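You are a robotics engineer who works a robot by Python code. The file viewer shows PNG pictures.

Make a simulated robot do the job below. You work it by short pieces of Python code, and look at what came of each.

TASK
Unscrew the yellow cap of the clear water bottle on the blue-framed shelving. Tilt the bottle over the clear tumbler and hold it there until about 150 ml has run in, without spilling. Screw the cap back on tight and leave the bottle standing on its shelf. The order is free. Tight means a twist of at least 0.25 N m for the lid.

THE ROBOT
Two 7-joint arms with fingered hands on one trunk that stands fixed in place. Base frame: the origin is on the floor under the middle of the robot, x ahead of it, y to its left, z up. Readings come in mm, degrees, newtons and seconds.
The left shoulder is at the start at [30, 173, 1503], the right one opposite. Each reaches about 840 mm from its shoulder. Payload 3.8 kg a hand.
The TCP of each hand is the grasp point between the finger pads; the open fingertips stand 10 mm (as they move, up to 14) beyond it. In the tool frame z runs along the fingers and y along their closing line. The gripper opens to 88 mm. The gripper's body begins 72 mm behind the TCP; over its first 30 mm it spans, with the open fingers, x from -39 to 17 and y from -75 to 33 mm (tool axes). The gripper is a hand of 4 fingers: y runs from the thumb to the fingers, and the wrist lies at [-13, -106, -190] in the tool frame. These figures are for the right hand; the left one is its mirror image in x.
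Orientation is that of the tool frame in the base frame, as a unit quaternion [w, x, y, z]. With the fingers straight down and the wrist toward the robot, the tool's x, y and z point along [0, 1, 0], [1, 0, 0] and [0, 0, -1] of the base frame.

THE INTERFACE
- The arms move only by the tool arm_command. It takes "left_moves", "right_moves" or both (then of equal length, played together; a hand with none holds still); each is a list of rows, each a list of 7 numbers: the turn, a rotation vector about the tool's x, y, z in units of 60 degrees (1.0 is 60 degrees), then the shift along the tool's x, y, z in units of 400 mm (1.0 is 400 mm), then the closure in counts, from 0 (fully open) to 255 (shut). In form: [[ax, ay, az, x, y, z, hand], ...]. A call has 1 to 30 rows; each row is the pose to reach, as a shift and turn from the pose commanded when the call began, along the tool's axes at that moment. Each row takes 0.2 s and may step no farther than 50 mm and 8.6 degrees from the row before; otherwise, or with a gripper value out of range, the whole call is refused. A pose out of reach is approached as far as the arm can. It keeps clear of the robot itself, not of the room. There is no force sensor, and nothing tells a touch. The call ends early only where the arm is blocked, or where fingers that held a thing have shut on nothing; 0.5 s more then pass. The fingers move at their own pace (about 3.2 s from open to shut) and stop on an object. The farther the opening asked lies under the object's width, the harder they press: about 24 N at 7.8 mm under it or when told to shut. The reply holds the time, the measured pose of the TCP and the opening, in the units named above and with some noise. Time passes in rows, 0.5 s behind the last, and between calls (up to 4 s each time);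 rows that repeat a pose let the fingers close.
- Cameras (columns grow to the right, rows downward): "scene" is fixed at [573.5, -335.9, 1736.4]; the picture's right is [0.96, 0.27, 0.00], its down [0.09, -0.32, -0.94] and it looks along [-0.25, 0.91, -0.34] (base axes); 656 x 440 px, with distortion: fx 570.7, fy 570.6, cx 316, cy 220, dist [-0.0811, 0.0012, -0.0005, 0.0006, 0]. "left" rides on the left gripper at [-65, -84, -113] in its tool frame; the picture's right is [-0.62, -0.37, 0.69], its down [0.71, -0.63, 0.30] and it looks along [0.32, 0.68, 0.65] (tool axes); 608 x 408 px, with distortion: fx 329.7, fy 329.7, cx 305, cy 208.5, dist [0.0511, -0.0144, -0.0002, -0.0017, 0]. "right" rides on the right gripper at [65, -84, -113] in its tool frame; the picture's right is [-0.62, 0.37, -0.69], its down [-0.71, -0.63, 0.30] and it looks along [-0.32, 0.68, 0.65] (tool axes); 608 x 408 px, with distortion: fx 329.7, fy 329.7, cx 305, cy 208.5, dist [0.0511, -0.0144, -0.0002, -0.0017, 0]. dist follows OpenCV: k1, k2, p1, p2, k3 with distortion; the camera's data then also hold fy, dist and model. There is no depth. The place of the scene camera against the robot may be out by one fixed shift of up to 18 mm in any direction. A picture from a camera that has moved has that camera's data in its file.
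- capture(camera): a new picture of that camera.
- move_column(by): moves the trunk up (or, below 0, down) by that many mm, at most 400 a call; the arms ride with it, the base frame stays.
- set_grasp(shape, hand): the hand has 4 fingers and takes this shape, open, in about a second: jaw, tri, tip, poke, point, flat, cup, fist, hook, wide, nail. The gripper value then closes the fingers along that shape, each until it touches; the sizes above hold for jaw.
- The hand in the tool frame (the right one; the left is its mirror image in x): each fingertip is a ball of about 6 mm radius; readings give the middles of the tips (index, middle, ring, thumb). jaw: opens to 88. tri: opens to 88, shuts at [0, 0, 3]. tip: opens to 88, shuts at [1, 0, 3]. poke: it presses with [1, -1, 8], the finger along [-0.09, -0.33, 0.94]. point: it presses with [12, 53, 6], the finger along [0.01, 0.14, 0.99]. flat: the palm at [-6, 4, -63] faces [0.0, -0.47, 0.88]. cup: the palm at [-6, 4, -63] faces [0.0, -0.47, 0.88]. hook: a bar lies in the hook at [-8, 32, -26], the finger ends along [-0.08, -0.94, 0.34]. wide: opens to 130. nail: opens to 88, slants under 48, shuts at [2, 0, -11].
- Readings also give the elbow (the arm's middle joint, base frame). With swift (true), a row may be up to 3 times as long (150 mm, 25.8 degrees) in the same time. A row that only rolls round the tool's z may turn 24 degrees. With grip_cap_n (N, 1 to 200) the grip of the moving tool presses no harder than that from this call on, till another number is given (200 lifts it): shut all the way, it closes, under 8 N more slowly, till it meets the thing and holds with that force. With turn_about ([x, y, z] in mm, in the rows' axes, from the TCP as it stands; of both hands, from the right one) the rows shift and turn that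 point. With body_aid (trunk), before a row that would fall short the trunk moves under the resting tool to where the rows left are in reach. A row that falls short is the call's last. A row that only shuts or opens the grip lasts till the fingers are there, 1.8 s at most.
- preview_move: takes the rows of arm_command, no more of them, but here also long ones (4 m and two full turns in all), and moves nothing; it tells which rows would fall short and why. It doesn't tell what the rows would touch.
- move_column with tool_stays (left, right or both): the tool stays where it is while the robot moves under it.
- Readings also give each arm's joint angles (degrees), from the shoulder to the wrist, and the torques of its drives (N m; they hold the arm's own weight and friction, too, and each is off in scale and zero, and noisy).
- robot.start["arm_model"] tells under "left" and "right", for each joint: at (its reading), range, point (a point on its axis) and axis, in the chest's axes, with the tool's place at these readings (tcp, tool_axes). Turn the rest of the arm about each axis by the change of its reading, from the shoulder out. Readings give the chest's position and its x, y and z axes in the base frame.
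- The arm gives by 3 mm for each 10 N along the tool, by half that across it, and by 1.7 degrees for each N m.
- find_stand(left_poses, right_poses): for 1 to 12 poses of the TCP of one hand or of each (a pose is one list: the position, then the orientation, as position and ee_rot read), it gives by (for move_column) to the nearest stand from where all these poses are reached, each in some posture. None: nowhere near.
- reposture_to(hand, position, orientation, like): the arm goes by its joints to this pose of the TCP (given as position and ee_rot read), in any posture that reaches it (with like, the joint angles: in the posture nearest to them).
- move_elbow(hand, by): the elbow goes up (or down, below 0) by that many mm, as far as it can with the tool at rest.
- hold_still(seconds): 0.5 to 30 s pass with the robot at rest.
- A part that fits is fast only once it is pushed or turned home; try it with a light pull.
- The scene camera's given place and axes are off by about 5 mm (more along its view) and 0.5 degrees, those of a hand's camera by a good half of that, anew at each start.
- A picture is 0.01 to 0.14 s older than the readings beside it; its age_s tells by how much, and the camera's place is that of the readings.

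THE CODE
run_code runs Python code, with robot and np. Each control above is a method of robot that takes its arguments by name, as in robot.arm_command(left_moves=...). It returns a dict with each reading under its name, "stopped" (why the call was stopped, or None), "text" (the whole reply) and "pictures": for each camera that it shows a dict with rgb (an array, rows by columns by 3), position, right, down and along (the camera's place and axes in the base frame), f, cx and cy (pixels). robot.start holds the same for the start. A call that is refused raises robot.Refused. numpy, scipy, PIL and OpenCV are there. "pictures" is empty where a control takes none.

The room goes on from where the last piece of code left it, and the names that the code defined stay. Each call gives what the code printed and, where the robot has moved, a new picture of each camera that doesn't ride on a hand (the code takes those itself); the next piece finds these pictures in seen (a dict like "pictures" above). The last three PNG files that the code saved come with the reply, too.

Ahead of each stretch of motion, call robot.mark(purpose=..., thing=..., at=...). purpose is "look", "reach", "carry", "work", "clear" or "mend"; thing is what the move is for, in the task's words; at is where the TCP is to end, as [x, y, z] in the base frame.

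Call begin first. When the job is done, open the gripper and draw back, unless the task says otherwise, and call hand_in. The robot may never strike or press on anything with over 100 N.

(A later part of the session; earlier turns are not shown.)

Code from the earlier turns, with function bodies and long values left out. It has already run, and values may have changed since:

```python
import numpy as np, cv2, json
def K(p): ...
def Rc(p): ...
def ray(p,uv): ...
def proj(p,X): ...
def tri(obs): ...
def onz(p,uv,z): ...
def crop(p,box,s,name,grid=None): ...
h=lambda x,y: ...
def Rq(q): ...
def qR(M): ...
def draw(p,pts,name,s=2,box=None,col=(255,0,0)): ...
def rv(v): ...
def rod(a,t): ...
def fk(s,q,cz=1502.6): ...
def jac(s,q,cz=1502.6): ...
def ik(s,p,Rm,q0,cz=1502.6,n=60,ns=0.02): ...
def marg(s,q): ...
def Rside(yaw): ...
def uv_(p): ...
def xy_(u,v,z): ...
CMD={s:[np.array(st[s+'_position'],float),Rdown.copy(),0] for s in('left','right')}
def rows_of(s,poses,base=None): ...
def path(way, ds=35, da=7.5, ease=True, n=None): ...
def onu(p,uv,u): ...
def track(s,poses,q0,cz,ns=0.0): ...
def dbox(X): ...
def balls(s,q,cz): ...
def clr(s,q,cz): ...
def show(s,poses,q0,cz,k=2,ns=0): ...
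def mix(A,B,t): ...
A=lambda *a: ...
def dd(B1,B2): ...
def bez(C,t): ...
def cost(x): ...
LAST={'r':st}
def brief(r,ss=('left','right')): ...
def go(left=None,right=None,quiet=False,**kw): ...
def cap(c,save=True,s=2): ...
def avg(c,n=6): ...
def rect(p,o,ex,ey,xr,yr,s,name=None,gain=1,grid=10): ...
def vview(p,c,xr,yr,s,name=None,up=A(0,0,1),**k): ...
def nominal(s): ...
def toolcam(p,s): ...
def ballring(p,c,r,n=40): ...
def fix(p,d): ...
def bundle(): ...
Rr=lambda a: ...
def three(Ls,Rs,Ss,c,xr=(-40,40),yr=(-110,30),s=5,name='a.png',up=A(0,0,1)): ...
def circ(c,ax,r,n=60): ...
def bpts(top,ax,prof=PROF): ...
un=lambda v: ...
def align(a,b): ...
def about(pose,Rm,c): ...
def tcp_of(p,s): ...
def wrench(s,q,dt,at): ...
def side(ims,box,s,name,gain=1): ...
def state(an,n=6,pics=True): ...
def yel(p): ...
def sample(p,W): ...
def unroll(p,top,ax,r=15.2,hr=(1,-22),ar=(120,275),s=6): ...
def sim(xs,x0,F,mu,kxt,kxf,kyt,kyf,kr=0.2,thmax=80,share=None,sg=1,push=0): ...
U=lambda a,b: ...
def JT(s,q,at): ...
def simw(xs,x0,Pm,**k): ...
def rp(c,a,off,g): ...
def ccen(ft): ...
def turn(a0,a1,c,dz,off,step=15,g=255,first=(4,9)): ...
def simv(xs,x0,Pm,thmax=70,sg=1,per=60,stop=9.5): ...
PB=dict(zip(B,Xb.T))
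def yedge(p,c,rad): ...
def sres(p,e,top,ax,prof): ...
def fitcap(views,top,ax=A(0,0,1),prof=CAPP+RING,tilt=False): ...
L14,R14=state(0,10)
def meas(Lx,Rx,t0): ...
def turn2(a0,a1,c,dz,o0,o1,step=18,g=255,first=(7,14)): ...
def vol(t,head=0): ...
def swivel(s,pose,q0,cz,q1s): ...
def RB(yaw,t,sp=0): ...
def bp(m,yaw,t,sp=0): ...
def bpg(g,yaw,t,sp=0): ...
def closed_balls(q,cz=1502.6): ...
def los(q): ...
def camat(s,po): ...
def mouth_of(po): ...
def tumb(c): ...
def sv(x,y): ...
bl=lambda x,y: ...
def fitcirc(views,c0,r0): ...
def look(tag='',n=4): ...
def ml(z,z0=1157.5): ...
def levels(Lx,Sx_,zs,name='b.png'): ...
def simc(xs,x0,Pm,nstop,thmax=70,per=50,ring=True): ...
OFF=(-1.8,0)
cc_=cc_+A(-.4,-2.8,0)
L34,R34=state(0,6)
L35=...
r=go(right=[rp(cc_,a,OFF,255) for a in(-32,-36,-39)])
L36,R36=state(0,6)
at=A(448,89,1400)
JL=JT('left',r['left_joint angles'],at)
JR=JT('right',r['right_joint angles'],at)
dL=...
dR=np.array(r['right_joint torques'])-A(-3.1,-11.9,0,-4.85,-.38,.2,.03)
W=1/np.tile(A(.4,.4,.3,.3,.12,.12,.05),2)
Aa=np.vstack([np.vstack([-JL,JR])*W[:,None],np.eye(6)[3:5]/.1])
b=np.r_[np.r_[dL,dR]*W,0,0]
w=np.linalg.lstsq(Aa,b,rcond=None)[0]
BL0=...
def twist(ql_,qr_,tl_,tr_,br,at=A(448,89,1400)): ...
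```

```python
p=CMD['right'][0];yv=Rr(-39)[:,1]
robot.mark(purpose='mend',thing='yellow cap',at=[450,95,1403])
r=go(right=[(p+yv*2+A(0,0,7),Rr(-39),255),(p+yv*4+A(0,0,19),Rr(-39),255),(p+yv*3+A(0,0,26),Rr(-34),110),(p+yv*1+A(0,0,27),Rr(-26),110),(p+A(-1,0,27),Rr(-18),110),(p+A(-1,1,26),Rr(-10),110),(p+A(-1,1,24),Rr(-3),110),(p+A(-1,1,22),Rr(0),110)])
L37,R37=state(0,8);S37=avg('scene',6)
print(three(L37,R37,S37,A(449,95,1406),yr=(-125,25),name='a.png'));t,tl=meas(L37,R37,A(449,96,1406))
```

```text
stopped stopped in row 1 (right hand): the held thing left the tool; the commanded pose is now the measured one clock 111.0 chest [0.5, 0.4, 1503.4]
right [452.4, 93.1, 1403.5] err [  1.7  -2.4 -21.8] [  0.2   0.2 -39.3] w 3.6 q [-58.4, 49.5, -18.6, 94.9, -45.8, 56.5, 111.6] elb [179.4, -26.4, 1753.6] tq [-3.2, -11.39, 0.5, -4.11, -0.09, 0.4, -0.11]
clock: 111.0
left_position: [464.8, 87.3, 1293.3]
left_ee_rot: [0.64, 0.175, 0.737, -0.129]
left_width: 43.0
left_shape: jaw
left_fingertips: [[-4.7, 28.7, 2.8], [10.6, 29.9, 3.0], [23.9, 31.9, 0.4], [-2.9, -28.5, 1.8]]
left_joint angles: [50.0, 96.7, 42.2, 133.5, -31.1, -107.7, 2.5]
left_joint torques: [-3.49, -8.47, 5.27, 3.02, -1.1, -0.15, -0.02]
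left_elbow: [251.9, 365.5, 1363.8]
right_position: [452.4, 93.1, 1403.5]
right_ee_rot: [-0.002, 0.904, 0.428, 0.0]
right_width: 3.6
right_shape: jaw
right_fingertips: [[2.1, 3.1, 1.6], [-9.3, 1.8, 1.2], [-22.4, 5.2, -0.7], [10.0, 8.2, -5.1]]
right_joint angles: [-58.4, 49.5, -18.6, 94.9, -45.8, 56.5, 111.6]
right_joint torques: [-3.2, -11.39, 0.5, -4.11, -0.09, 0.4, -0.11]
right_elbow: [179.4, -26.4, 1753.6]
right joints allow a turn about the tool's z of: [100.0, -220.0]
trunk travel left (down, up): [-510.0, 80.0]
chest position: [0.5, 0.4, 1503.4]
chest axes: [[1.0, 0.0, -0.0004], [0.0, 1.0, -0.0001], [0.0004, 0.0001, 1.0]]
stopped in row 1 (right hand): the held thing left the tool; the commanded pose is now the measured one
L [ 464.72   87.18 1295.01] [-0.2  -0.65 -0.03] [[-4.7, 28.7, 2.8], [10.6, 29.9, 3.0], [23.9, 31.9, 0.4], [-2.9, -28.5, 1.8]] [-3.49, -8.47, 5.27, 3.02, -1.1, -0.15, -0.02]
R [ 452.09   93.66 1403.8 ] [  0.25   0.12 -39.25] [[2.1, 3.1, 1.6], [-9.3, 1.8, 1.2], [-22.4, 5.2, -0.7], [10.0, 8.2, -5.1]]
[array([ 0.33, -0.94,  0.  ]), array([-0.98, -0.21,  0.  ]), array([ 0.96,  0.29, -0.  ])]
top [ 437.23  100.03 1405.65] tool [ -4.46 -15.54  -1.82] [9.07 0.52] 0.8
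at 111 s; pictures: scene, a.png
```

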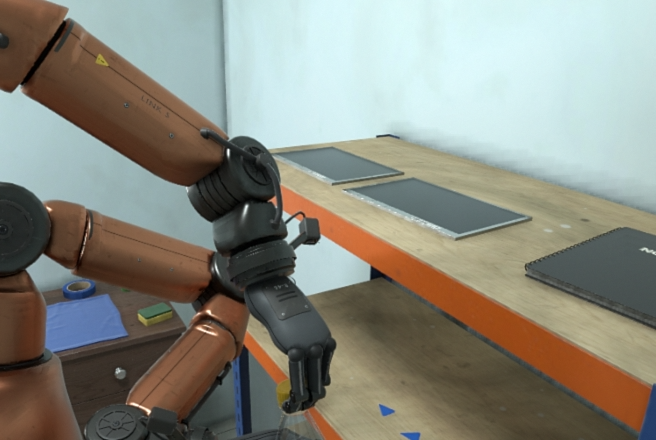

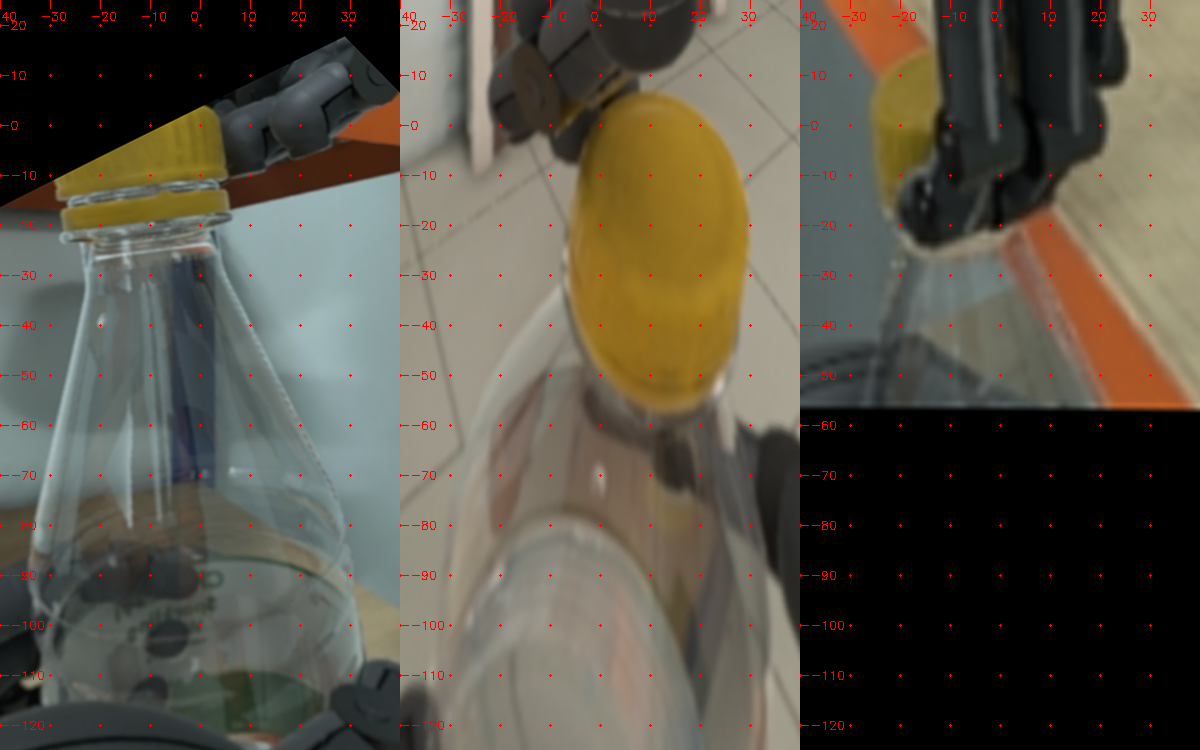

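```python
p,T=tcp_of(R37,'right');CMD['right']=[p,T,255]
r=go(right=[(p+yv*3+A(0,0,6),Rr(-39),255),(p+yv*5+A(0,0,18),Rr(-39),255),(p+yv*3+A(0,0,25),Rr(-34),110),(p+yv*1+A(0,0,26),Rr(-26),110),(p+A(-1,0,26),Rr(-18),110),(p+A(-2,1,25),Rr(-10),110),(p+A(-2,2,23),Rr(-3),110),(p+A(-2,2,21),Rr(0),110)])
L37,R37=state(0,8);S37=avg('scene',6)
print(three(L37,R37,S37,A(449,95,1406),yr=(-125,25),name='a.png'));t,tl=meas(L37,R37,A(449,96,1406))
```

```text
stopped None clock 113.0 chest [0.6, 0.3, 1503.4]
right [449.7, 95.8, 1423.5] err [-0.4  0.1 -1.3] [0.  0.2 0. ] w 48.6 q [-53.4, 37.1, -15.2, 108.6, -61.1, 32.9, 87.9] elb [167.7, -91.0, 1783.3] tq [-2.68, -9.49, 0.67, -4.95, -0.27, -0.06, 0.02]
L [ 464.92   87.14 1295.38] [-0.22 -0.65 -0.04] [[-4.7, 28.7, 2.8], [10.6, 29.9, 3.0], [23.8, 31.7, -0.9], [0.4, -30.5, 1.7]] [-3.63, -8.3, 4.91, 3.36, -1.23, -0.27, -0.05]
R [ 450.1    96.88 1423.55] [0.17 0.11 0.1 ] [[5.4, 30.7, 4.2], [-9.0, 30.1, 3.7], [-23.3, 31.3, -0.1], [0.5, -32.0, 1.9]]
[array([ 0.33, -0.94,  0.  ]), array([-0.62, -0.78,  0.  ]), array([ 0.96,  0.29, -0.  ])]
top [ 444.81   97.6  1406.02] tool [ 0.68 -5.26 17.55] [-0.34  0.96] 0.4
at 113 s; pictures: scene, a.png
```

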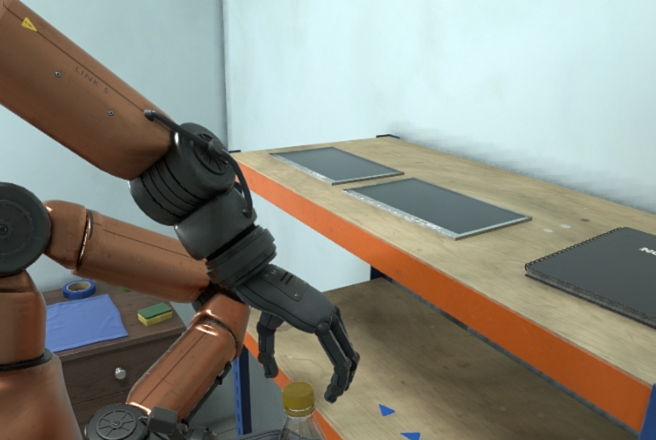

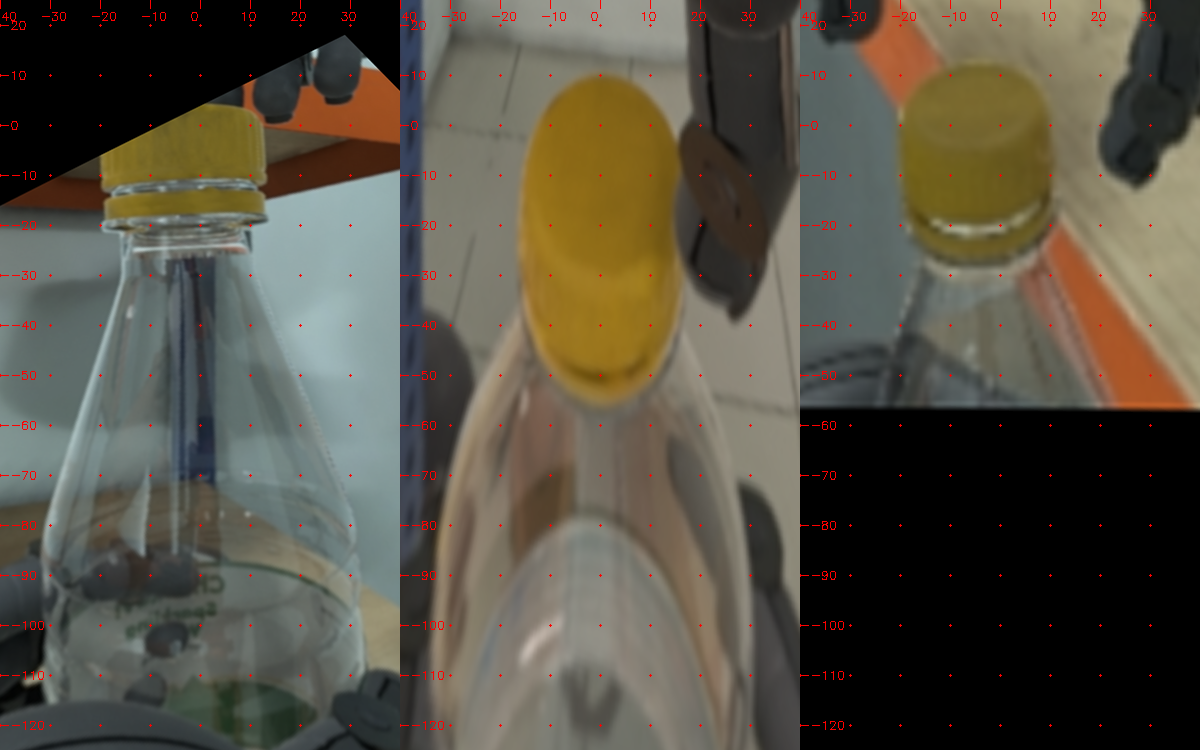

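```python
OFF=(0,0);cc_=CMD['right'][0]+A(-5.2,.1,-21.7)
r=go(right=[rp(cc_+d,0,OFF,130) for d in(A(2,0,17),A(0,0,8),A(0,0,2),A(0,0,0))])
L38,R38=state(0,6);t,tl=meas(L38,R38,A(445,97,1406.3))
three(L38,R38,avg('scene',3),A(445,97,1406.3),xr=(-25,25),yr=(-45,25),s=8,name='a.png')
if -.8<tl[0]<1.3 and abs(tl[1])<2.5:
    r=go(right=[rp(cc_,0,OFF,255)]);print(r['right_fingertips'],ccen(r['right_fingertips']));L39,R39=state(0,6);meas(L39,R39,A(445,97,1406.3))
    three(L39,R39,avg('scene',3),A(445,97,1406.3),xr=(-25,25),yr=(-45,25),s=8,name='b.png')
```

```text
stopped None clock 114.2 chest [0.4, 0.4, 1503.4]
right [444.2, 94.9, 1402.0] err [-0.7 -0.9 -1.1] [ 0.1  0.2 -0.1] w 42.8 q [-55.2, 39.2, -17.6, 111.0, -64.7, 29.7, 93.8] elb [169.0, -79.1, 1779.7] tq [-3.1, -9.51, 0.23, -4.69, -0.32, -0.05, 0.07]
L [ 464.73   87.24 1295.4 ] [-0.22 -0.66 -0.03] [[-4.7, 28.7, 2.8], [10.6, 29.9, 3.0], [23.8, 31.7, -0.9], [0.4, -30.5, 1.7]] [-3.63, -8.59, 4.72, 3.58, -1.25, -0.27, -0.04]
R [ 445.2    95.68 1402.71] [ 0.08  0.07 -0.05] [[5.2, 27.7, 3.8], [-10.3, 27.5, 2.8], [-23.0, 28.1, -0.4], [-0.3, -27.3, 2.0]]
top [ 445.44   96.97 1406.91] tool [ 1.3   0.23 -4.2 ] [2.41 0.93] 0.36
at 114 s; pictures: scene, a.png
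```

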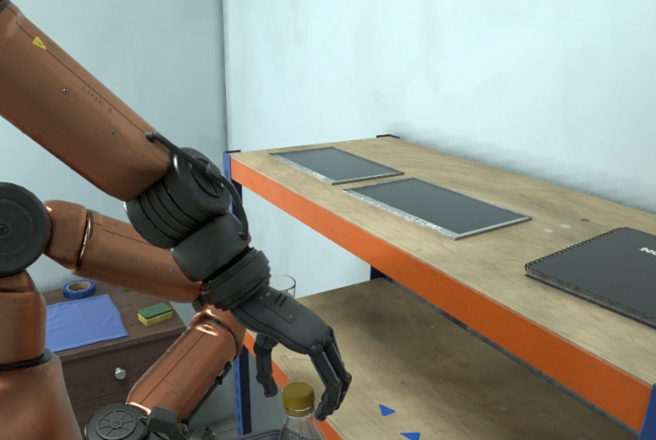

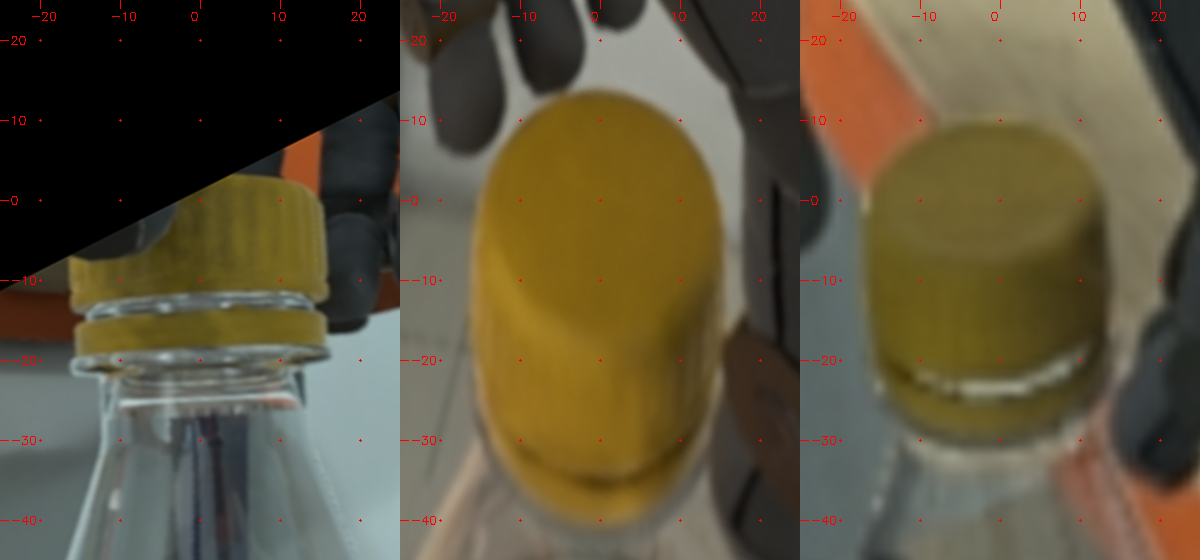

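```python
cc_=cc_+A(0.3,1.2,-.5)
r=go(right=[rp(cc_,0,OFF,135),rp(cc_,0,OFF,255)]);print(r['right_fingertips'],ccen(r['right_fingertips']));L39,R39=state(0,6);t,tl=meas(L39,R39,A(445,97,1406.3))
BL0=np.mean([BL0,[-3.63,-8.3,4.91,3.36,-1.23,-0.27,-0.05],[-3.63,-8.59,4.72,3.58,-1.25,-0.27,-0.04]],0)
def br(a):k=-a/70;return (1-k)*A(-2.85,-9.85,.4,-4.85,-.3,-.03,.03)+k*A(-3.25,-13.2,-.25,-4.9,-.42,.33,.02)
def tw(r,a):
    c=ccen(r['right_fingertips']);at=np.array(r['right_position'])+Rr(a)@A(c[0],c[1],3);print('cap',c)
    return twist(r['left_joint angles'],r['right_joint angles'],r['left_joint torques'],r['right_joint torques'],br(a),at)
x0=(ccen(r['right_fingertips'])[0]+tl[0])/2
if -1.8<x0<1.8:
    robot.mark(purpose='work',thing='yellow cap',at=[float(v) for v in cc_])
    r=go(right=[rp(cc_,a,OFF,255) for a in(-4,-11,-18,-25,-30)]);tw(r,-30);L40,R40=state(0,6)
    three(L40,R40,avg('scene',3),A(445,97,1406.3),xr=(-25,25),yr=(-45,25),s=8,name='b.png')
```

```text
stopped None clock 116.0 chest [0.4, 0.4, 1503.4]
right [444.3, 97.9, 1401.9] err [-0.9  0.9 -0.7] [ 0.   0.2 -0.1] w 23.9 q [-55.2, 39.5, -17.5, 110.6, -64.6, 29.8, 93.7] elb [168.7, -80.0, 1778.9] tq [-2.68, -10.05, 0.42, -4.67, -0.2, 0.08, 0.03]
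[[5.0, 16.5, 3.1], [-10.4, 17.5, 2.8], [-22.8, 13.1, 0.3], [-0.2, -18.5, 2.1]] [-3.8 -0.1 18.8]
L [ 464.76   87.17 1295.26] [-0.22 -0.59 -0.06] [[-4.7, 28.7, 2.8], [10.6, 29.9, 3.0], [23.4, 31.7, -1.3], [1.4, -29.2, 2.4]] [-3.74, -8.93, 4.53, 3.63, -1.4, -0.3, 0.05]
R [ 445.77   97.56 1403.33] [ 0.13  0.08 -0.07] [[5.0, 16.5, 3.1], [-10.4, 17.5, 2.8], [-22.8, 13.1, 0.3], [-0.2, -18.5, 2.1]]
top [ 447.36   93.77 1406.69] tool [-3.78  1.6  -3.37] [5.   0.15] 0.39
at 116 s; pictures: scene
```

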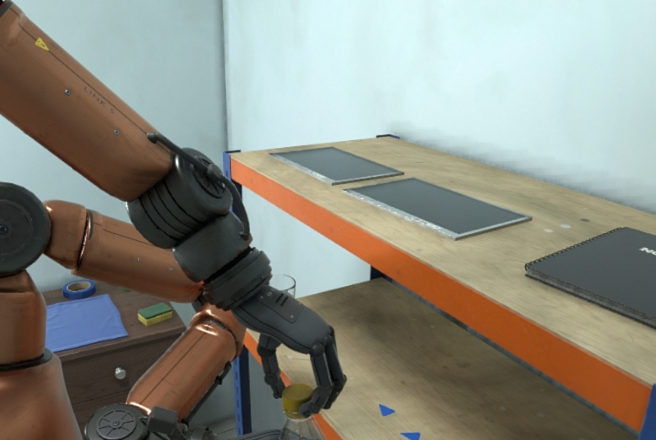

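```python
c1=cc_+A(1.2,-4.6,-.7)
r=go(right=[rp(cc_,0,OFF,140),rp(cc_*.4+c1*.6,0,OFF,140),rp(c1,0,OFF,140)]);cc_=c1
L38,R38=state(0,6);t,tl=meas(L38,R38,A(446,94,1406.3))
three(L38,R38,avg('scene',3),A(446,94,1406.3),xr=(-25,25),yr=(-45,25),s=8,name='a.png')
if -.6<tl[0]<2.2 and abs(tl[1])<2.5:
    r=go(right=[rp(cc_,0,OFF,255)]);print(r['right_fingertips'],ccen(r['right_fingertips']));L39,R39=state(0,6);meas(L39,R39,A(446,94,1406.3))
    three(L39,R39,avg('scene',3),A(446,94,1406.3),xr=(-25,25),yr=(-45,25),s=8,name='b.png')
```

```text
stopped None clock 117.8 chest [0.5, 0.4, 1503.4]
right [445.3, 91.0, 1400.7] err [-1.1 -1.4 -1.2] [ 0.1  0.2 -0.1] w 39.2 q [-54.9, 39.2, -17.9, 111.1, -65.1, 29.2, 93.7] elb [169.4, -81.3, 1779.8] tq [-2.52, -10.21, 0.37, -4.66, -0.24, -0.01, -0.01]
L [ 464.82   87.24 1295.39] [-0.22 -0.65 -0.03] [[-4.7, 28.7, 2.8], [10.6, 29.9, 3.0], [23.5, 31.6, -0.7], [0.1, -28.7, 2.1]] [-3.8, -8.55, 4.88, 3.53, -1.24, -0.24, -0.03]
R [ 445.84   92.64 1400.8 ] [ 0.14  0.16 -0.03] [[4.8, 25.8, 4.3], [-10.5, 25.7, 3.1], [-22.7, 26.2, -0.4], [-0.5, -27.2, 1.5]]
top [ 444.31   96.47 1406.65] tool [ 3.84 -1.55 -5.84] [3.18 0.78] 0.46
at 118 s; pictures: scene, a.png
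```

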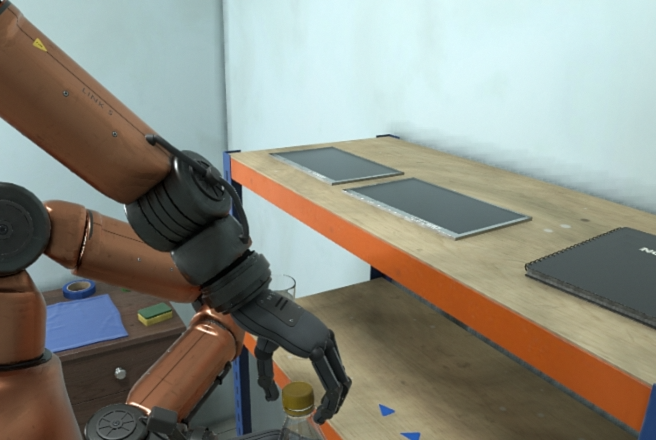

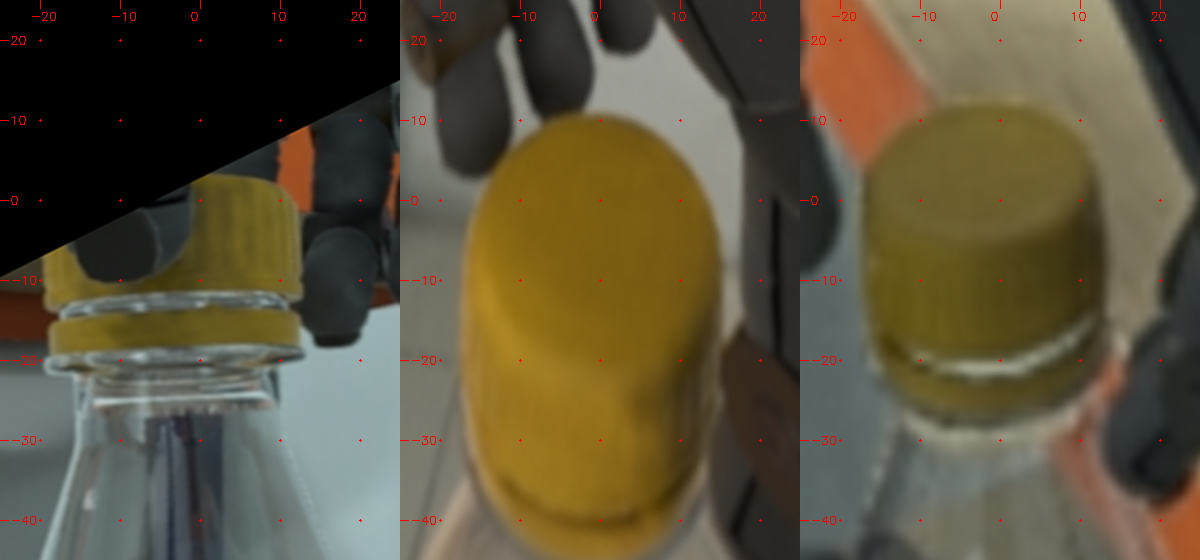

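```python
cc_=cc_+A(-1,.8,.7)
r=go(right=[rp(cc_,0,OFF,150),rp(cc_,0,OFF,255)]);print(r['right_fingertips'],ccen(r['right_fingertips']));L39,R39=state(0,6);t,tl=meas(L39,R39,A(445,96,1406.3))
x0=(ccen(r['right_fingertips'])[0]+tl[0])/2
if -2<x0<2.2:
    robot.mark(purpose='work',thing='yellow cap',at=[float(v) for v in cc_])
    r=go(right=[rp(cc_,a,OFF,255) for a in(-4,-11,-18,-25,-30)]);tw(r,-30);L40,R40=state(0,6)
    three(L40,R40,avg('scene',3),A(445,97,1406.3),xr=(-25,25),yr=(-45,25),s=8,name='b.png')
```

```text
stopped None clock 119.7 chest [0.4, 0.4, 1503.4]
right [445.0, 92.7, 1402.0] err [-0.4 -0.5 -0.6] [ 0.   0.2 -0.1] w 24.4 q [-55.1, 39.2, -17.8, 111.2, -65.0, 29.4, 93.9] elb [170.1, -81.0, 1783.1] tq [-3.09, -9.59, 0.45, -5.08, -0.31, -0.13, 0.08]
[[5.1, 18.5, 2.3], [-10.4, 12.8, 2.9], [-23.1, 12.8, 1.0], [0.2, -19.6, 2.2]] [ 3.3 -0.6 19.2]
L [ 465.66   86.79 1294.91] [-0.29 -0.63  0.03] [[-4.7, 28.7, 2.8], [10.6, 29.9, 3.0], [24.1, 31.9, 0.3], [-1.7, -29.1, 2.1]] [-3.56, -8.83, 4.5, 3.82, -1.14, -0.11, -0.1]
R [ 444.69   94.43 1401.93] [ 0.21  0.09 -0.12] [[5.1, 18.5, 2.3], [-10.4, 12.8, 2.9], [-23.1, 12.8, 1.0], [0.2, -19.6, 2.2]]
top [ 446.73   97.65 1406.17] tool [ 3.23  2.03 -4.23] [0.03 0.42] 0.56
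at 120 s; pictures: scene
```

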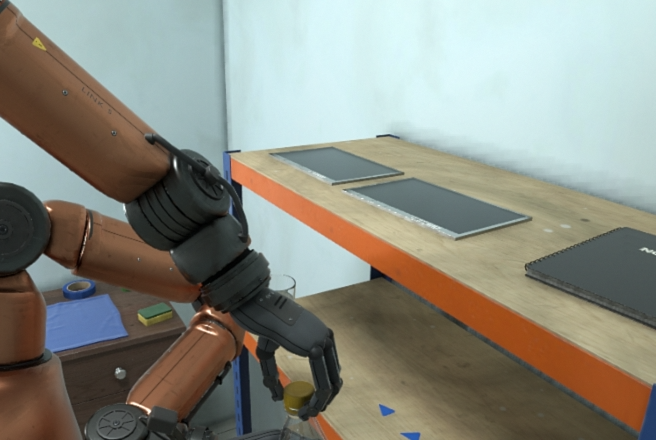

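```python
robot.mark(purpose='work',thing='yellow cap',at=[float(v) for v in cc_])
r=go(right=[rp(cc_,a,(a*.2,0),255) for a in(-4,-11,-18,-25,-30)]);OFF=(-6,0);tw(r,-30);L40,R40=state(0,6)
three(L40,R40,avg('scene',3),A(445,97,1406.3),xr=(-25,25),yr=(-45,25),s=8,name='b.png');
```

```text
stopped None clock 121.2 chest [0.6, 0.5, 1503.4]
right [449.2, 97.7, 1401.3] err [ 0.8 -0.7 -1.3] [0.2 0.1 0. ] w 17.8 q [-59.2, 47.3, -18.9, 99.3, -49.4, 50.0, 107.5] elb [172.3, -34.1, 1758.5] tq [-3.17, -11.11, 0.57, -6.03, -0.2, -0.31, 0.23]
cap [ 5.1 -2.  20. ]
wrench [ 1.43  2.35 -0.34  0.03  0.   -0.13] res [-1.   0.7  0.3 -1.2 -0.2 -1.1 -0.1 -0.7 -0.6  0.   0.9 -0.9 -0.7  0.   0.3  0. ]
L [ 465.08   86.24 1294.2 ] [-0.74 -0.26 -0.33] [[-4.7, 28.7, 2.8], [10.6, 29.9, 3.0], [23.8, 30.8, -0.6], [-1.4, -29.3, 2.0]] [-4.11, -8.38, 4.52, 4.38, -1.43, 0.11, -0.21]
R [ 448.82   97.5  1402.62] [0.02 0.21 0.02] [[5.5, 18.0, 3.3], [-10.4, 10.6, 2.9], [-22.9, 11.2, 1.3], [-7.1, -17.8, 1.0]]
at 121 s; pictures: scene, b.png
```

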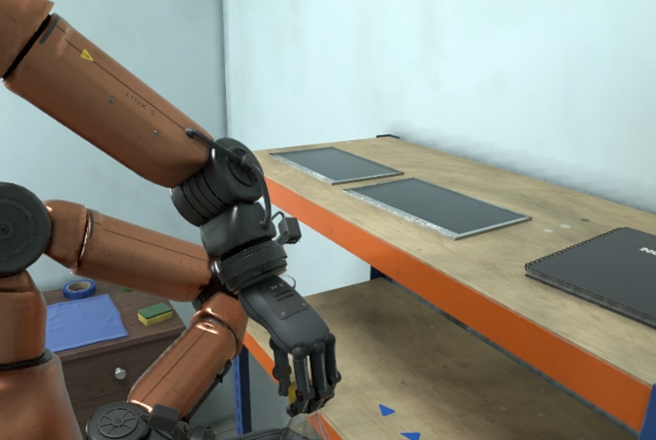

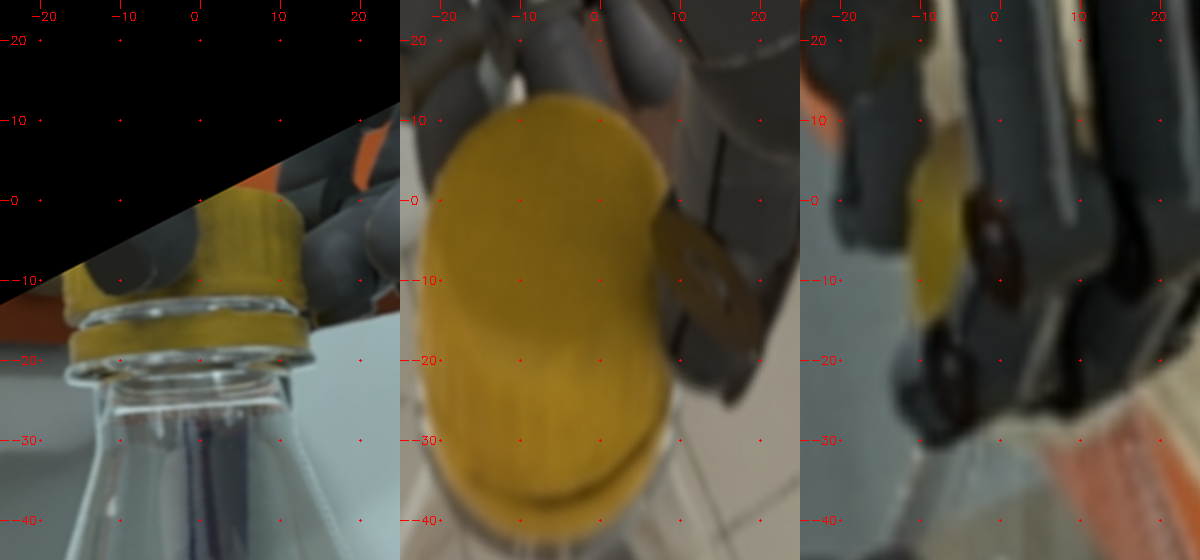

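```python
robot.mark(purpose='mend',thing='yellow cap',at=[float(v) for v in cc_])
c1=cc_+A(0,1.8,0)
r=go(right=[rp(cc_,-24,(-4,0),255),rp(cc_,-16,(-2,0),110),rp(c1,-8,(0,0),110),rp(c1,-2,(0,0),110),rp(c1,0,(0,0),110)]);cc_=c1;OFF=(0,0)
r=robot.set_grasp(shape='tri',hand='right');LAST['r']=r;CMD['right'][2]=0
L41,R41=state(0,6);t,tl=meas(L41,R41,A(445,96,1406.3))
three(L41,R41,avg('scene',3),A(445,97,1406.3),xr=(-25,25),yr=(-45,25),s=8,name='b.png');
```

```text
stopped None clock 122.7 chest [0.5, 0.5, 1503.4]
right [444.6, 95.3, 1401.9] err [-0.8  0.3 -0.7] [-0.2 -0.2 -0.3] w 50.8 q [-56.1, 39.5, -18.6, 111.0, -64.7, 29.5, 94.0] elb [167.7, -74.9, 1784.1] tq [-2.29, -10.18, 0.68, -5.2, -0.14, 0.11, -0.01]
L [ 464.12   85.47 1293.99] [-0.19 -0.55 -0.08] [[-5.7, 28.8, 2.6], [8.5, 30.6, 2.8], [23.1, 33.6, 0.3], [2.4, -29.5, 2.3]] [-3.78, -8.83, 4.96, 3.59, -1.21, -0.23, -0.02]
R [ 443.48   95.47 1402.6 ] [-0.19 -0.06 -0.38] [[7.4, 48.1, 3.4], [-7.2, 49.5, 2.9], [-21.0, -5.7, -44.5], [-0.3, -50.2, 2.0]]
top [ 443.42   93.04 1405.32] tool [-2.43 -0.05 -2.71] [2.84 0.54] 0.35
at 124 s; pictures: scene, b.png
```

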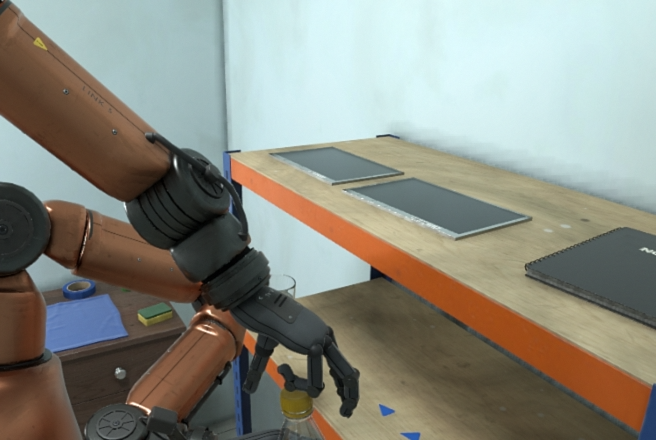

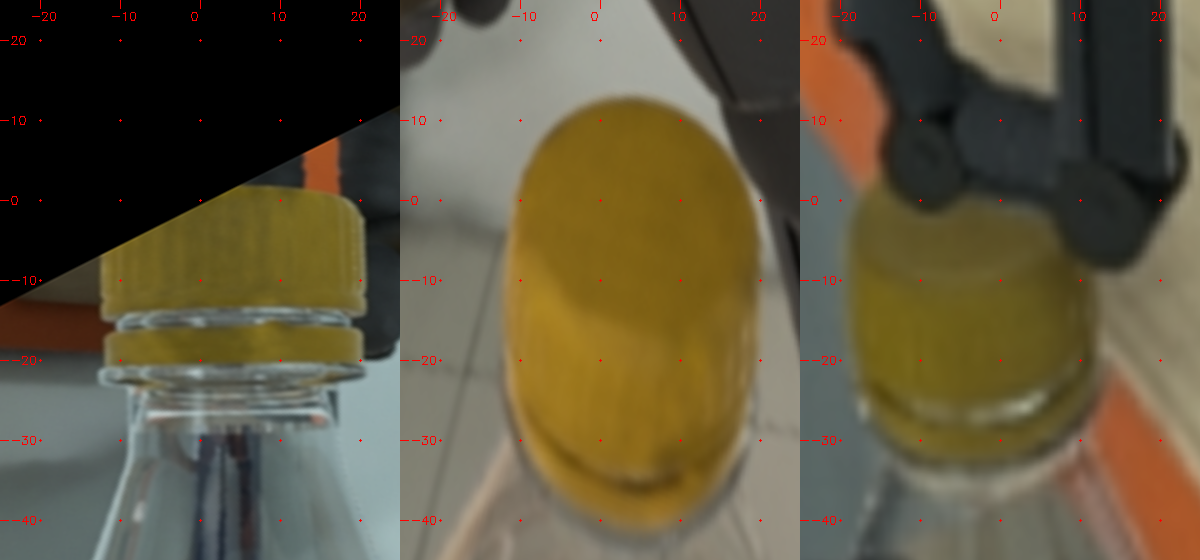

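```python
cc_=cc_+A(.3,-2.4,-1.6)
r=go(right=[rp(cc_,0,OFF,145),rp(cc_,0,OFF,145)])
L41,R41=state(0,4);t,tl=meas(L41,R41,A(444,94,1406))
if -.8<tl[0]<2.6 and abs(tl[1])<2.5:
    r=go(right=[rp(cc_,0,OFF,255)]);print(r['right_fingertips'],ccen(r['right_fingertips']));L39,R39=state(0,4);t,tl=meas(L39,R39,A(445,95,1406))
    x0=(ccen(r['right_fingertips'])[0]+tl[0])/2
    if -1<x0<3:
        robot.mark(purpose='work',thing='yellow cap',at=[float(v) for v in cc_])
        r=go(right=[rp(cc_,a,OFF,255) for a in(-4,-11,-18,-23,-26)]);tw(r,-26);L40,R40=state(0,6)
        three(L40,R40,avg('scene',3),A(445,95,1406),xr=(-25,25),yr=(-45,25),s=8,name='b.png')
```

```text
stopped None clock 124.5 chest [0.4, 0.4, 1503.4]
right [446.3, 93.4, 1399.5] err [ 0.6  0.8 -1.5] [-0.2 -0.2 -0.3] w 44.8 q [-56.1, 39.6, -19.0, 111.3, -65.2, 29.0, 94.5] elb [167.3, -74.3, 1778.0] tq [-2.78, -10.04, 0.62, -4.94, -0.22, 0.09, 0.04]
L [ 464.12   85.57 1293.99] [-0.19 -0.55 -0.08] [[-5.7, 28.8, 2.6], [8.5, 30.6, 2.8], [22.9, 31.2, -0.2], [0.4, -30.0, 2.2]] [-3.81, -8.61, 4.65, 3.46, -1.29, -0.26, -0.06]
R [ 444.59   92.27 1400.43] [-0.15 -0.11 -0.37] [[6.9, 28.1, 2.6], [-7.3, 27.8, 3.2], [-21.1, -6.2, -46.7], [-0.7, -26.4, 2.7]]
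top [ 444.71   93.54 1405.21] tool [ 1.26  0.12 -4.78] [4.2  0.19] 0.34
stopped None clock 125.6 chest [0.4, 0.4, 1503.4]
right [446.3, 93.3, 1399.5] err [ 0.6  0.7 -1.5] [-0.2 -0.2 -0.3] w 23.3 q [-56.1, 39.6, -19.0, 111.4, -65.2, 29.0, 94.6] elb [167.3, -74.3, 1778.0] tq [-2.82, -10.16, 0.39, -5.01, -0.32, -0.16, 0.02]
[[7.6, 21.4, 3.3], [-7.9, 15.2, 1.6], [-20.8, -5.6, -50.8], [-1.3, -16.0, 2.1]] [ 6.4  1.9 19.5]
L [ 465.78   86.91 1292.9 ] [-0.36 -0.56 -0.01] [[-4.3, 29.5, 3.1], [10.2, 30.3, 3.0], [23.5, 32.2, -0.7], [-1.4, -29.1, 1.8]] [-3.59, -8.47, 4.34, 3.92, -1.36, -0.05, -0.02]
R [ 444.59   92.1  1400.37] [-0.15 -0.13 -0.41] [[7.6, 21.4, 3.3], [-7.9, 15.2, 1.6], [-20.8, -5.6, -50.8], [-1.3, -16.0, 2.1]]
top [ 449.15   96.37 1405.96] tool [ 4.29  4.53 -5.59] [ 7.53 -0.06] 0.39
at 126 s; pictures: scene
```

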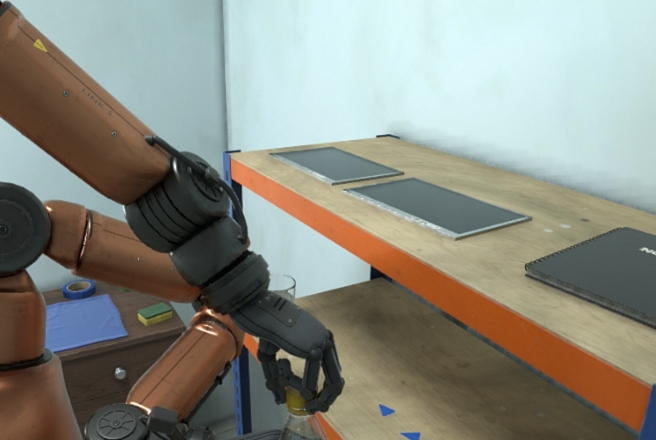

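```python
robot.mark(purpose='work',thing='yellow cap',at=[float(v) for v in cc_])
tw(LAST['r'],0)
OFF=(-3,0)
r=go(right=[rp(cc_,-4,(-1.5,0),255),rp(cc_,-10,OFF,255),rp(cc_,-15,OFF,255),rp(cc_,-17,OFF,255)]);tw(r,-17);L40,R40=state(0,6);meas(L40,R40,A(449,97,1406))
three(L40,R40,avg('scene',3),A(447,96,1406),xr=(-25,25),yr=(-45,25),s=8,name='b.png');side([R41,R39,R40],(210,190,350,340),3,'a.png',1.5)
```

```text
cap [ 6.4  1.9 19.5]
wrench [0.78 0.36 0.16 0.04 0.03 0.08] res [-0.6  0.3  1.  -0.6  0.3 -0.8 -0.1 -0.2  0.4  0.1 -0.7 -0.6 -0.1 -0.2  0.4  0.3]
stopped None clock 126.9 chest [0.5, 0.5, 1503.4]
right [447.2, 95.5, 1400.4] err [ 0.6  0.1 -0.6] [-0.  -0.2  0.2] w 21.3 q [-58.8, 43.9, -19.4, 105.5, -56.4, 40.5, 102.4] elb [168.5, -51.8, 1768.2] tq [-3.11, -10.72, 0.11, -5.31, -0.36, -0.15, 0.15]
cap [ 1.6  1.4 18.2]
wrench [ 1.09  0.99 -0.27  0.02 -0.03 -0.06] res [ 0.   0.3 -0.3 -0.4 -0.3 -0.6 -0.   0.2  0.   0.6 -0.2 -0.1 -0.1 -0.2  0.2 -0.3]
L [ 464.58   86.59 1294.63] [-0.5  -0.43 -0.28] [[-4.3, 29.5, 3.1], [10.2, 30.3, 3.0], [24.2, 31.4, -1.1], [-1.1, -28.9, 2.7]] [-4.02, -8.44, 4.79, 3.96, -1.32, -0.11, -0.09]
R [ 446.75   95.2  1401.04] [-0.09 -0.1   0.17] [[7.2, 18.7, 2.7], [-8.3, 16.7, 2.2], [-21.1, -2.8, -54.7], [-4.4, -15.8, 1.1]]
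top [ 450.03   96.67 1407.79] tool [ 2.35  2.73 -6.75] [6.28 0.53] 0.4
at 127 s; pictures: scene, b.png, a.png
```

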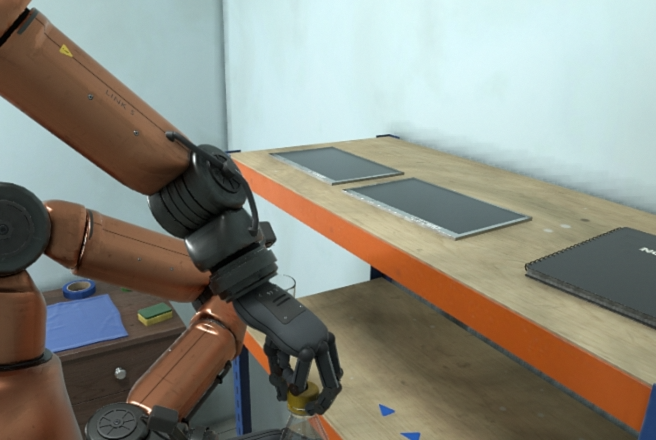

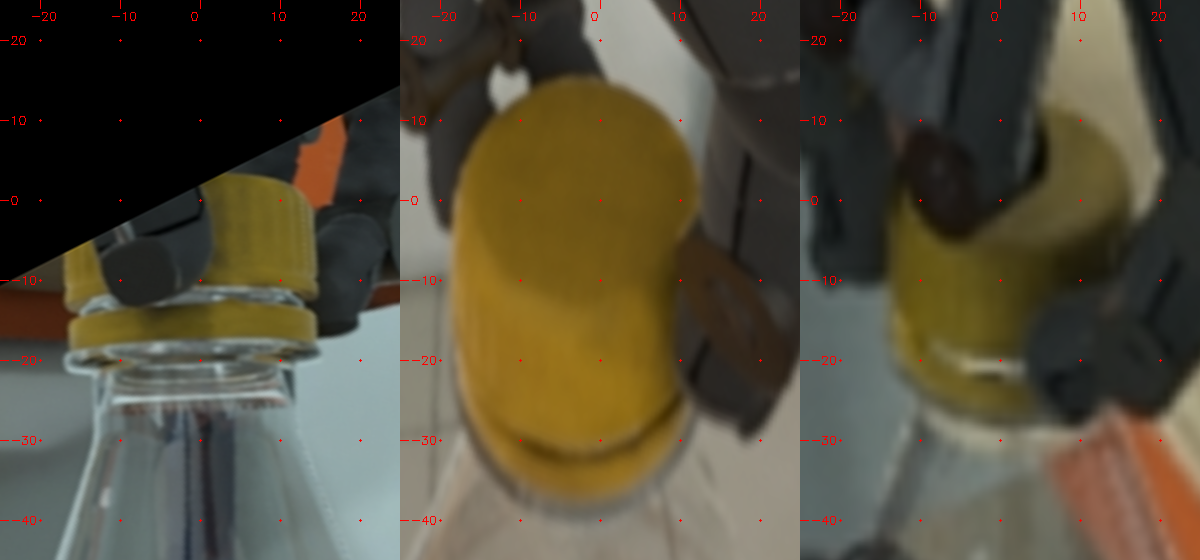

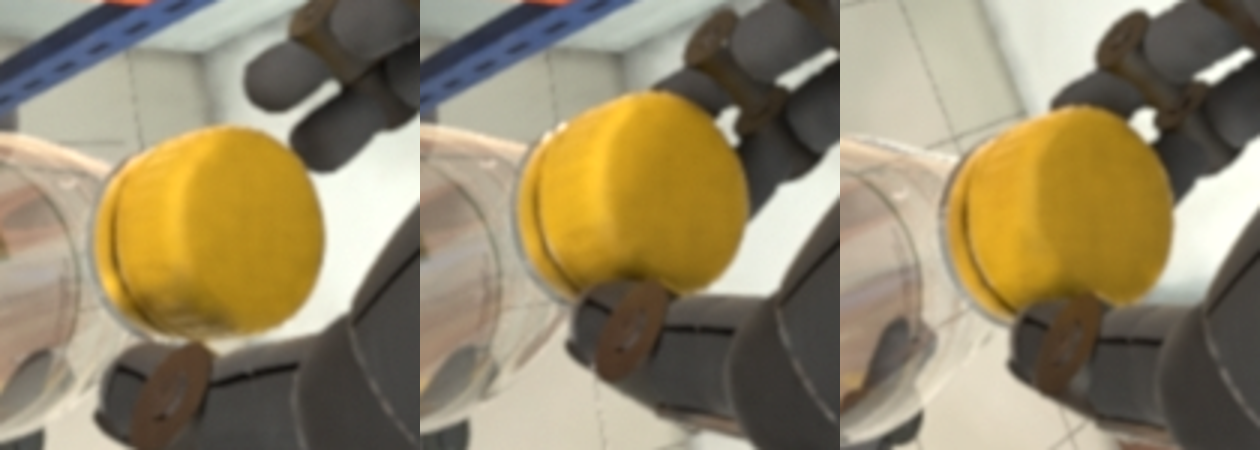

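```python
a=-17;prev=0
for an in([-21,-26,-28],[-31,-33],[-36,-38],[-41,-43]):
    r=go(right=[rp(cc_,x,OFF,255) for x in an]);a=an[-1];w=tw(r,a);L40,R40=state(0,4);t,tl=meas(L40,R40,A(448,96,1406))
    cx=(ccen(r['right_fingertips'])[0]+tl[0])/2
    if r['stopped'] or -w[5]>.42 or cx<-3.3 or cx>3 or -w[5]<prev-.05:break
    prev=-w[5]
print(a);three(L40,R40,avg('scene',3),A(447,96,1406),xr=(-25,25),yr=(-45,25),s=8,name='b.png');
```

```text
stopped None clock 128.0 chest [0.4, 0.3, 1503.4]
right [446.5, 94.7, 1399.4] err [-0.6 -0.5 -1.6] [-0.2 -0.1  0.8] w 20.8 q [-59.8, 46.7, -19.9, 101.3, -51.1, 47.4, 106.9] elb [168.9, -37.8, 1762.7] tq [-2.58, -12.22, -0.2, -5.77, -0.32, -0.01, 0.34]
cap [ 1.   0.6 18.6]
wrench [ 0.9   0.96  1.53 -0.01 -0.01 -0.32] res [-0.4  1.8 -0.1  0.7 -0.2 -0.8  0.3 -1.3  0.5  0.4 -0.1 -0.1  0.9 -0.1 -0.1 -0.1]
L [ 463.91   87.87 1295.7 ] [-0.52 -0.42 -0.68] [[-4.3, 29.5, 3.1], [10.2, 30.3, 3.0], [23.8, 31.9, 0.1], [-0.3, -28.2, 2.4]] [-3.35, -8.82, 4.23, 3.13, -0.95, -0.29, -0.14]
R [ 447.18   95.1  1400.31] [-0.13 -0.12  0.79] [[7.8, 17.9, 2.6], [-7.3, 17.2, 3.3], [-21.1, -2.8, -54.7], [-7.5, -15.9, 1.5]]
top [ 448.18   97.86 1410.59] tool [  2.9   -0.34 -10.29] [0.05 1.49] 0.35
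stopped None clock 128.7 chest [0.5, 0.6, 1503.4]
right [446.7, 94.7, 1399.6] err [-0.6 -0.4 -1.4] [-0.2 -0.3  0.7] w 20.6 q [-60.1, 48.0, -20.1, 99.1, -48.4, 50.9, 109.0] elb [172.7, -30.5, 1758.9] tq [-3.13, -12.14, -0.7, -6.1, -0.27, 0.09, 0.51]
cap [ 1.   0.9 18.3]
wrench [ 1.27  1.32  1.64 -0.01 -0.07 -0.48] res [-0.5  1.2 -0.5 -0.6 -0.8 -1.1  0.2  0.1 -0.6  1.5  0.2 -0.4  0.2 -0.2 -0.1 -0.7]
L [ 464.76   86.92 1294.96] [-0.55 -0.28 -0.77] [[-4.3, 29.5, 3.1], [10.2, 30.3, 3.0], [23.8, 31.9, 0.1], [-0.3, -28.2, 2.4]] [-3.25, -8.46, 4.26, 3.5, -0.82, -0.35, -0.17]
R [ 448.12   95.01 1400.93] [-0.16 -0.22  0.74] [[7.8, 17.9, 2.6], [-7.3, 17.2, 3.3], [-21.1, -2.8, -54.7], [-5.8, -16.0, 1.1]]
top [ 450.7    95.34 1407.89] tool [ 1.65  2.04 -6.95] [6.52 0.41] 0.38
-33
at 129 s; pictures: scene, b.png
```

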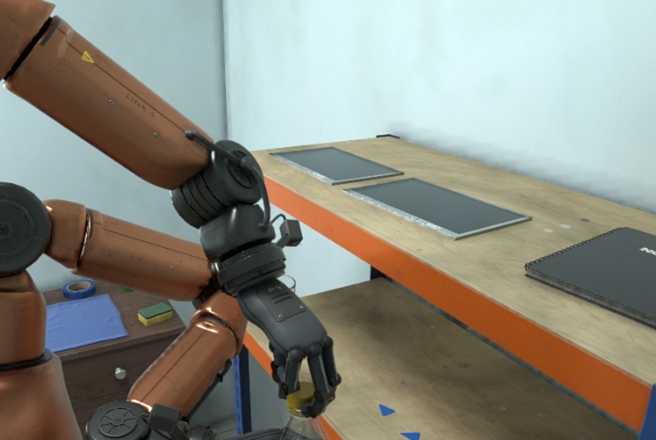

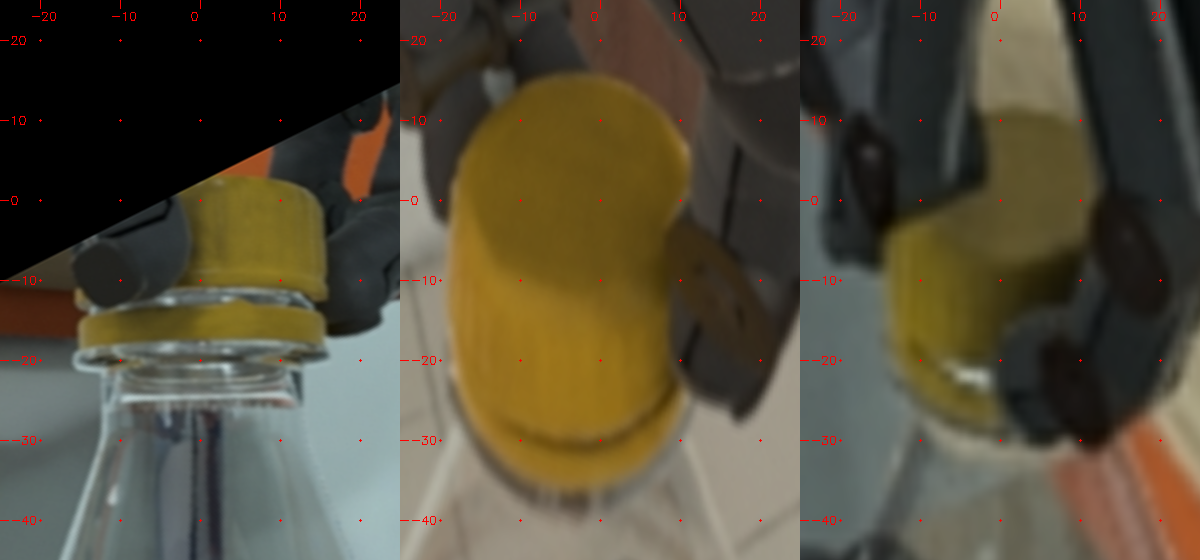

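```python
robot.mark(purpose='clear',thing='yellow cap',at=[430,20,1560])
r=go(right=[rp(cc_,-29,OFF,255),rp(cc_,-29,OFF,105),rp(cc_+A(0,0,10),-29,OFF,70),rp(cc_+A(0,0,28),-29,OFF,40),rp(cc_+A(0,0,42),-29,OFF,0)])
L42,R42=state(0,8);S42=avg('scene',6);t,tl=meas(L42,R42,A(446,95,1406))
print(three(L42,R42,S42,t,yr=(-225,25),s=4,name='a.png'));cap('right');side([L14,L42],(380,0,560,130),4,'b.png',1.3)
```

```text
stopped None clock 131.0 chest [0.4, 0.3, 1503.4]
right [446.8, 96.0, 1440.9] err [-0.3  0.8 -2.1] [-0.2 -0.1 -0.2] w 81.7 q [-59.0, 43.0, -17.2, 97.7, -49.0, 54.8, 103.3] elb [165.3, -56.8, 1772.7] tq [-2.78, -10.23, 0.38, -5.24, -0.31, 0.19, -0.02]
L [ 464.18   86.28 1295.89] [-0.26 -0.76 -0.1 ] [[-5.4, 28.6, 3.2], [9.4, 29.8, 3.1], [23.4, 33.0, -0.2], [0.9, -28.7, 2.6]] [-3.83, -8.76, 4.86, 3.58, -1.25, -0.23, -0.05]
R [ 447.21   96.25 1442.25] [-0.24 -0.2  -0.16] [[7.8, 49.7, 2.8], [-6.9, 49.8, 2.7], [-21.7, -5.8, -47.1], [0.1, -50.3, 0.8]]
top [ 445.97   96.74 1407.08] tool [-0.11 -1.5  35.16] [-0.02  0.78] 0.35
[array([ 0.35, -0.94,  0.  ]), array([-0.92, -0.39,  0.  ]), array([ 0.96,  0.29, -0.  ])]
at 135 s; pictures: scene, a.png, right.png, b.png
```

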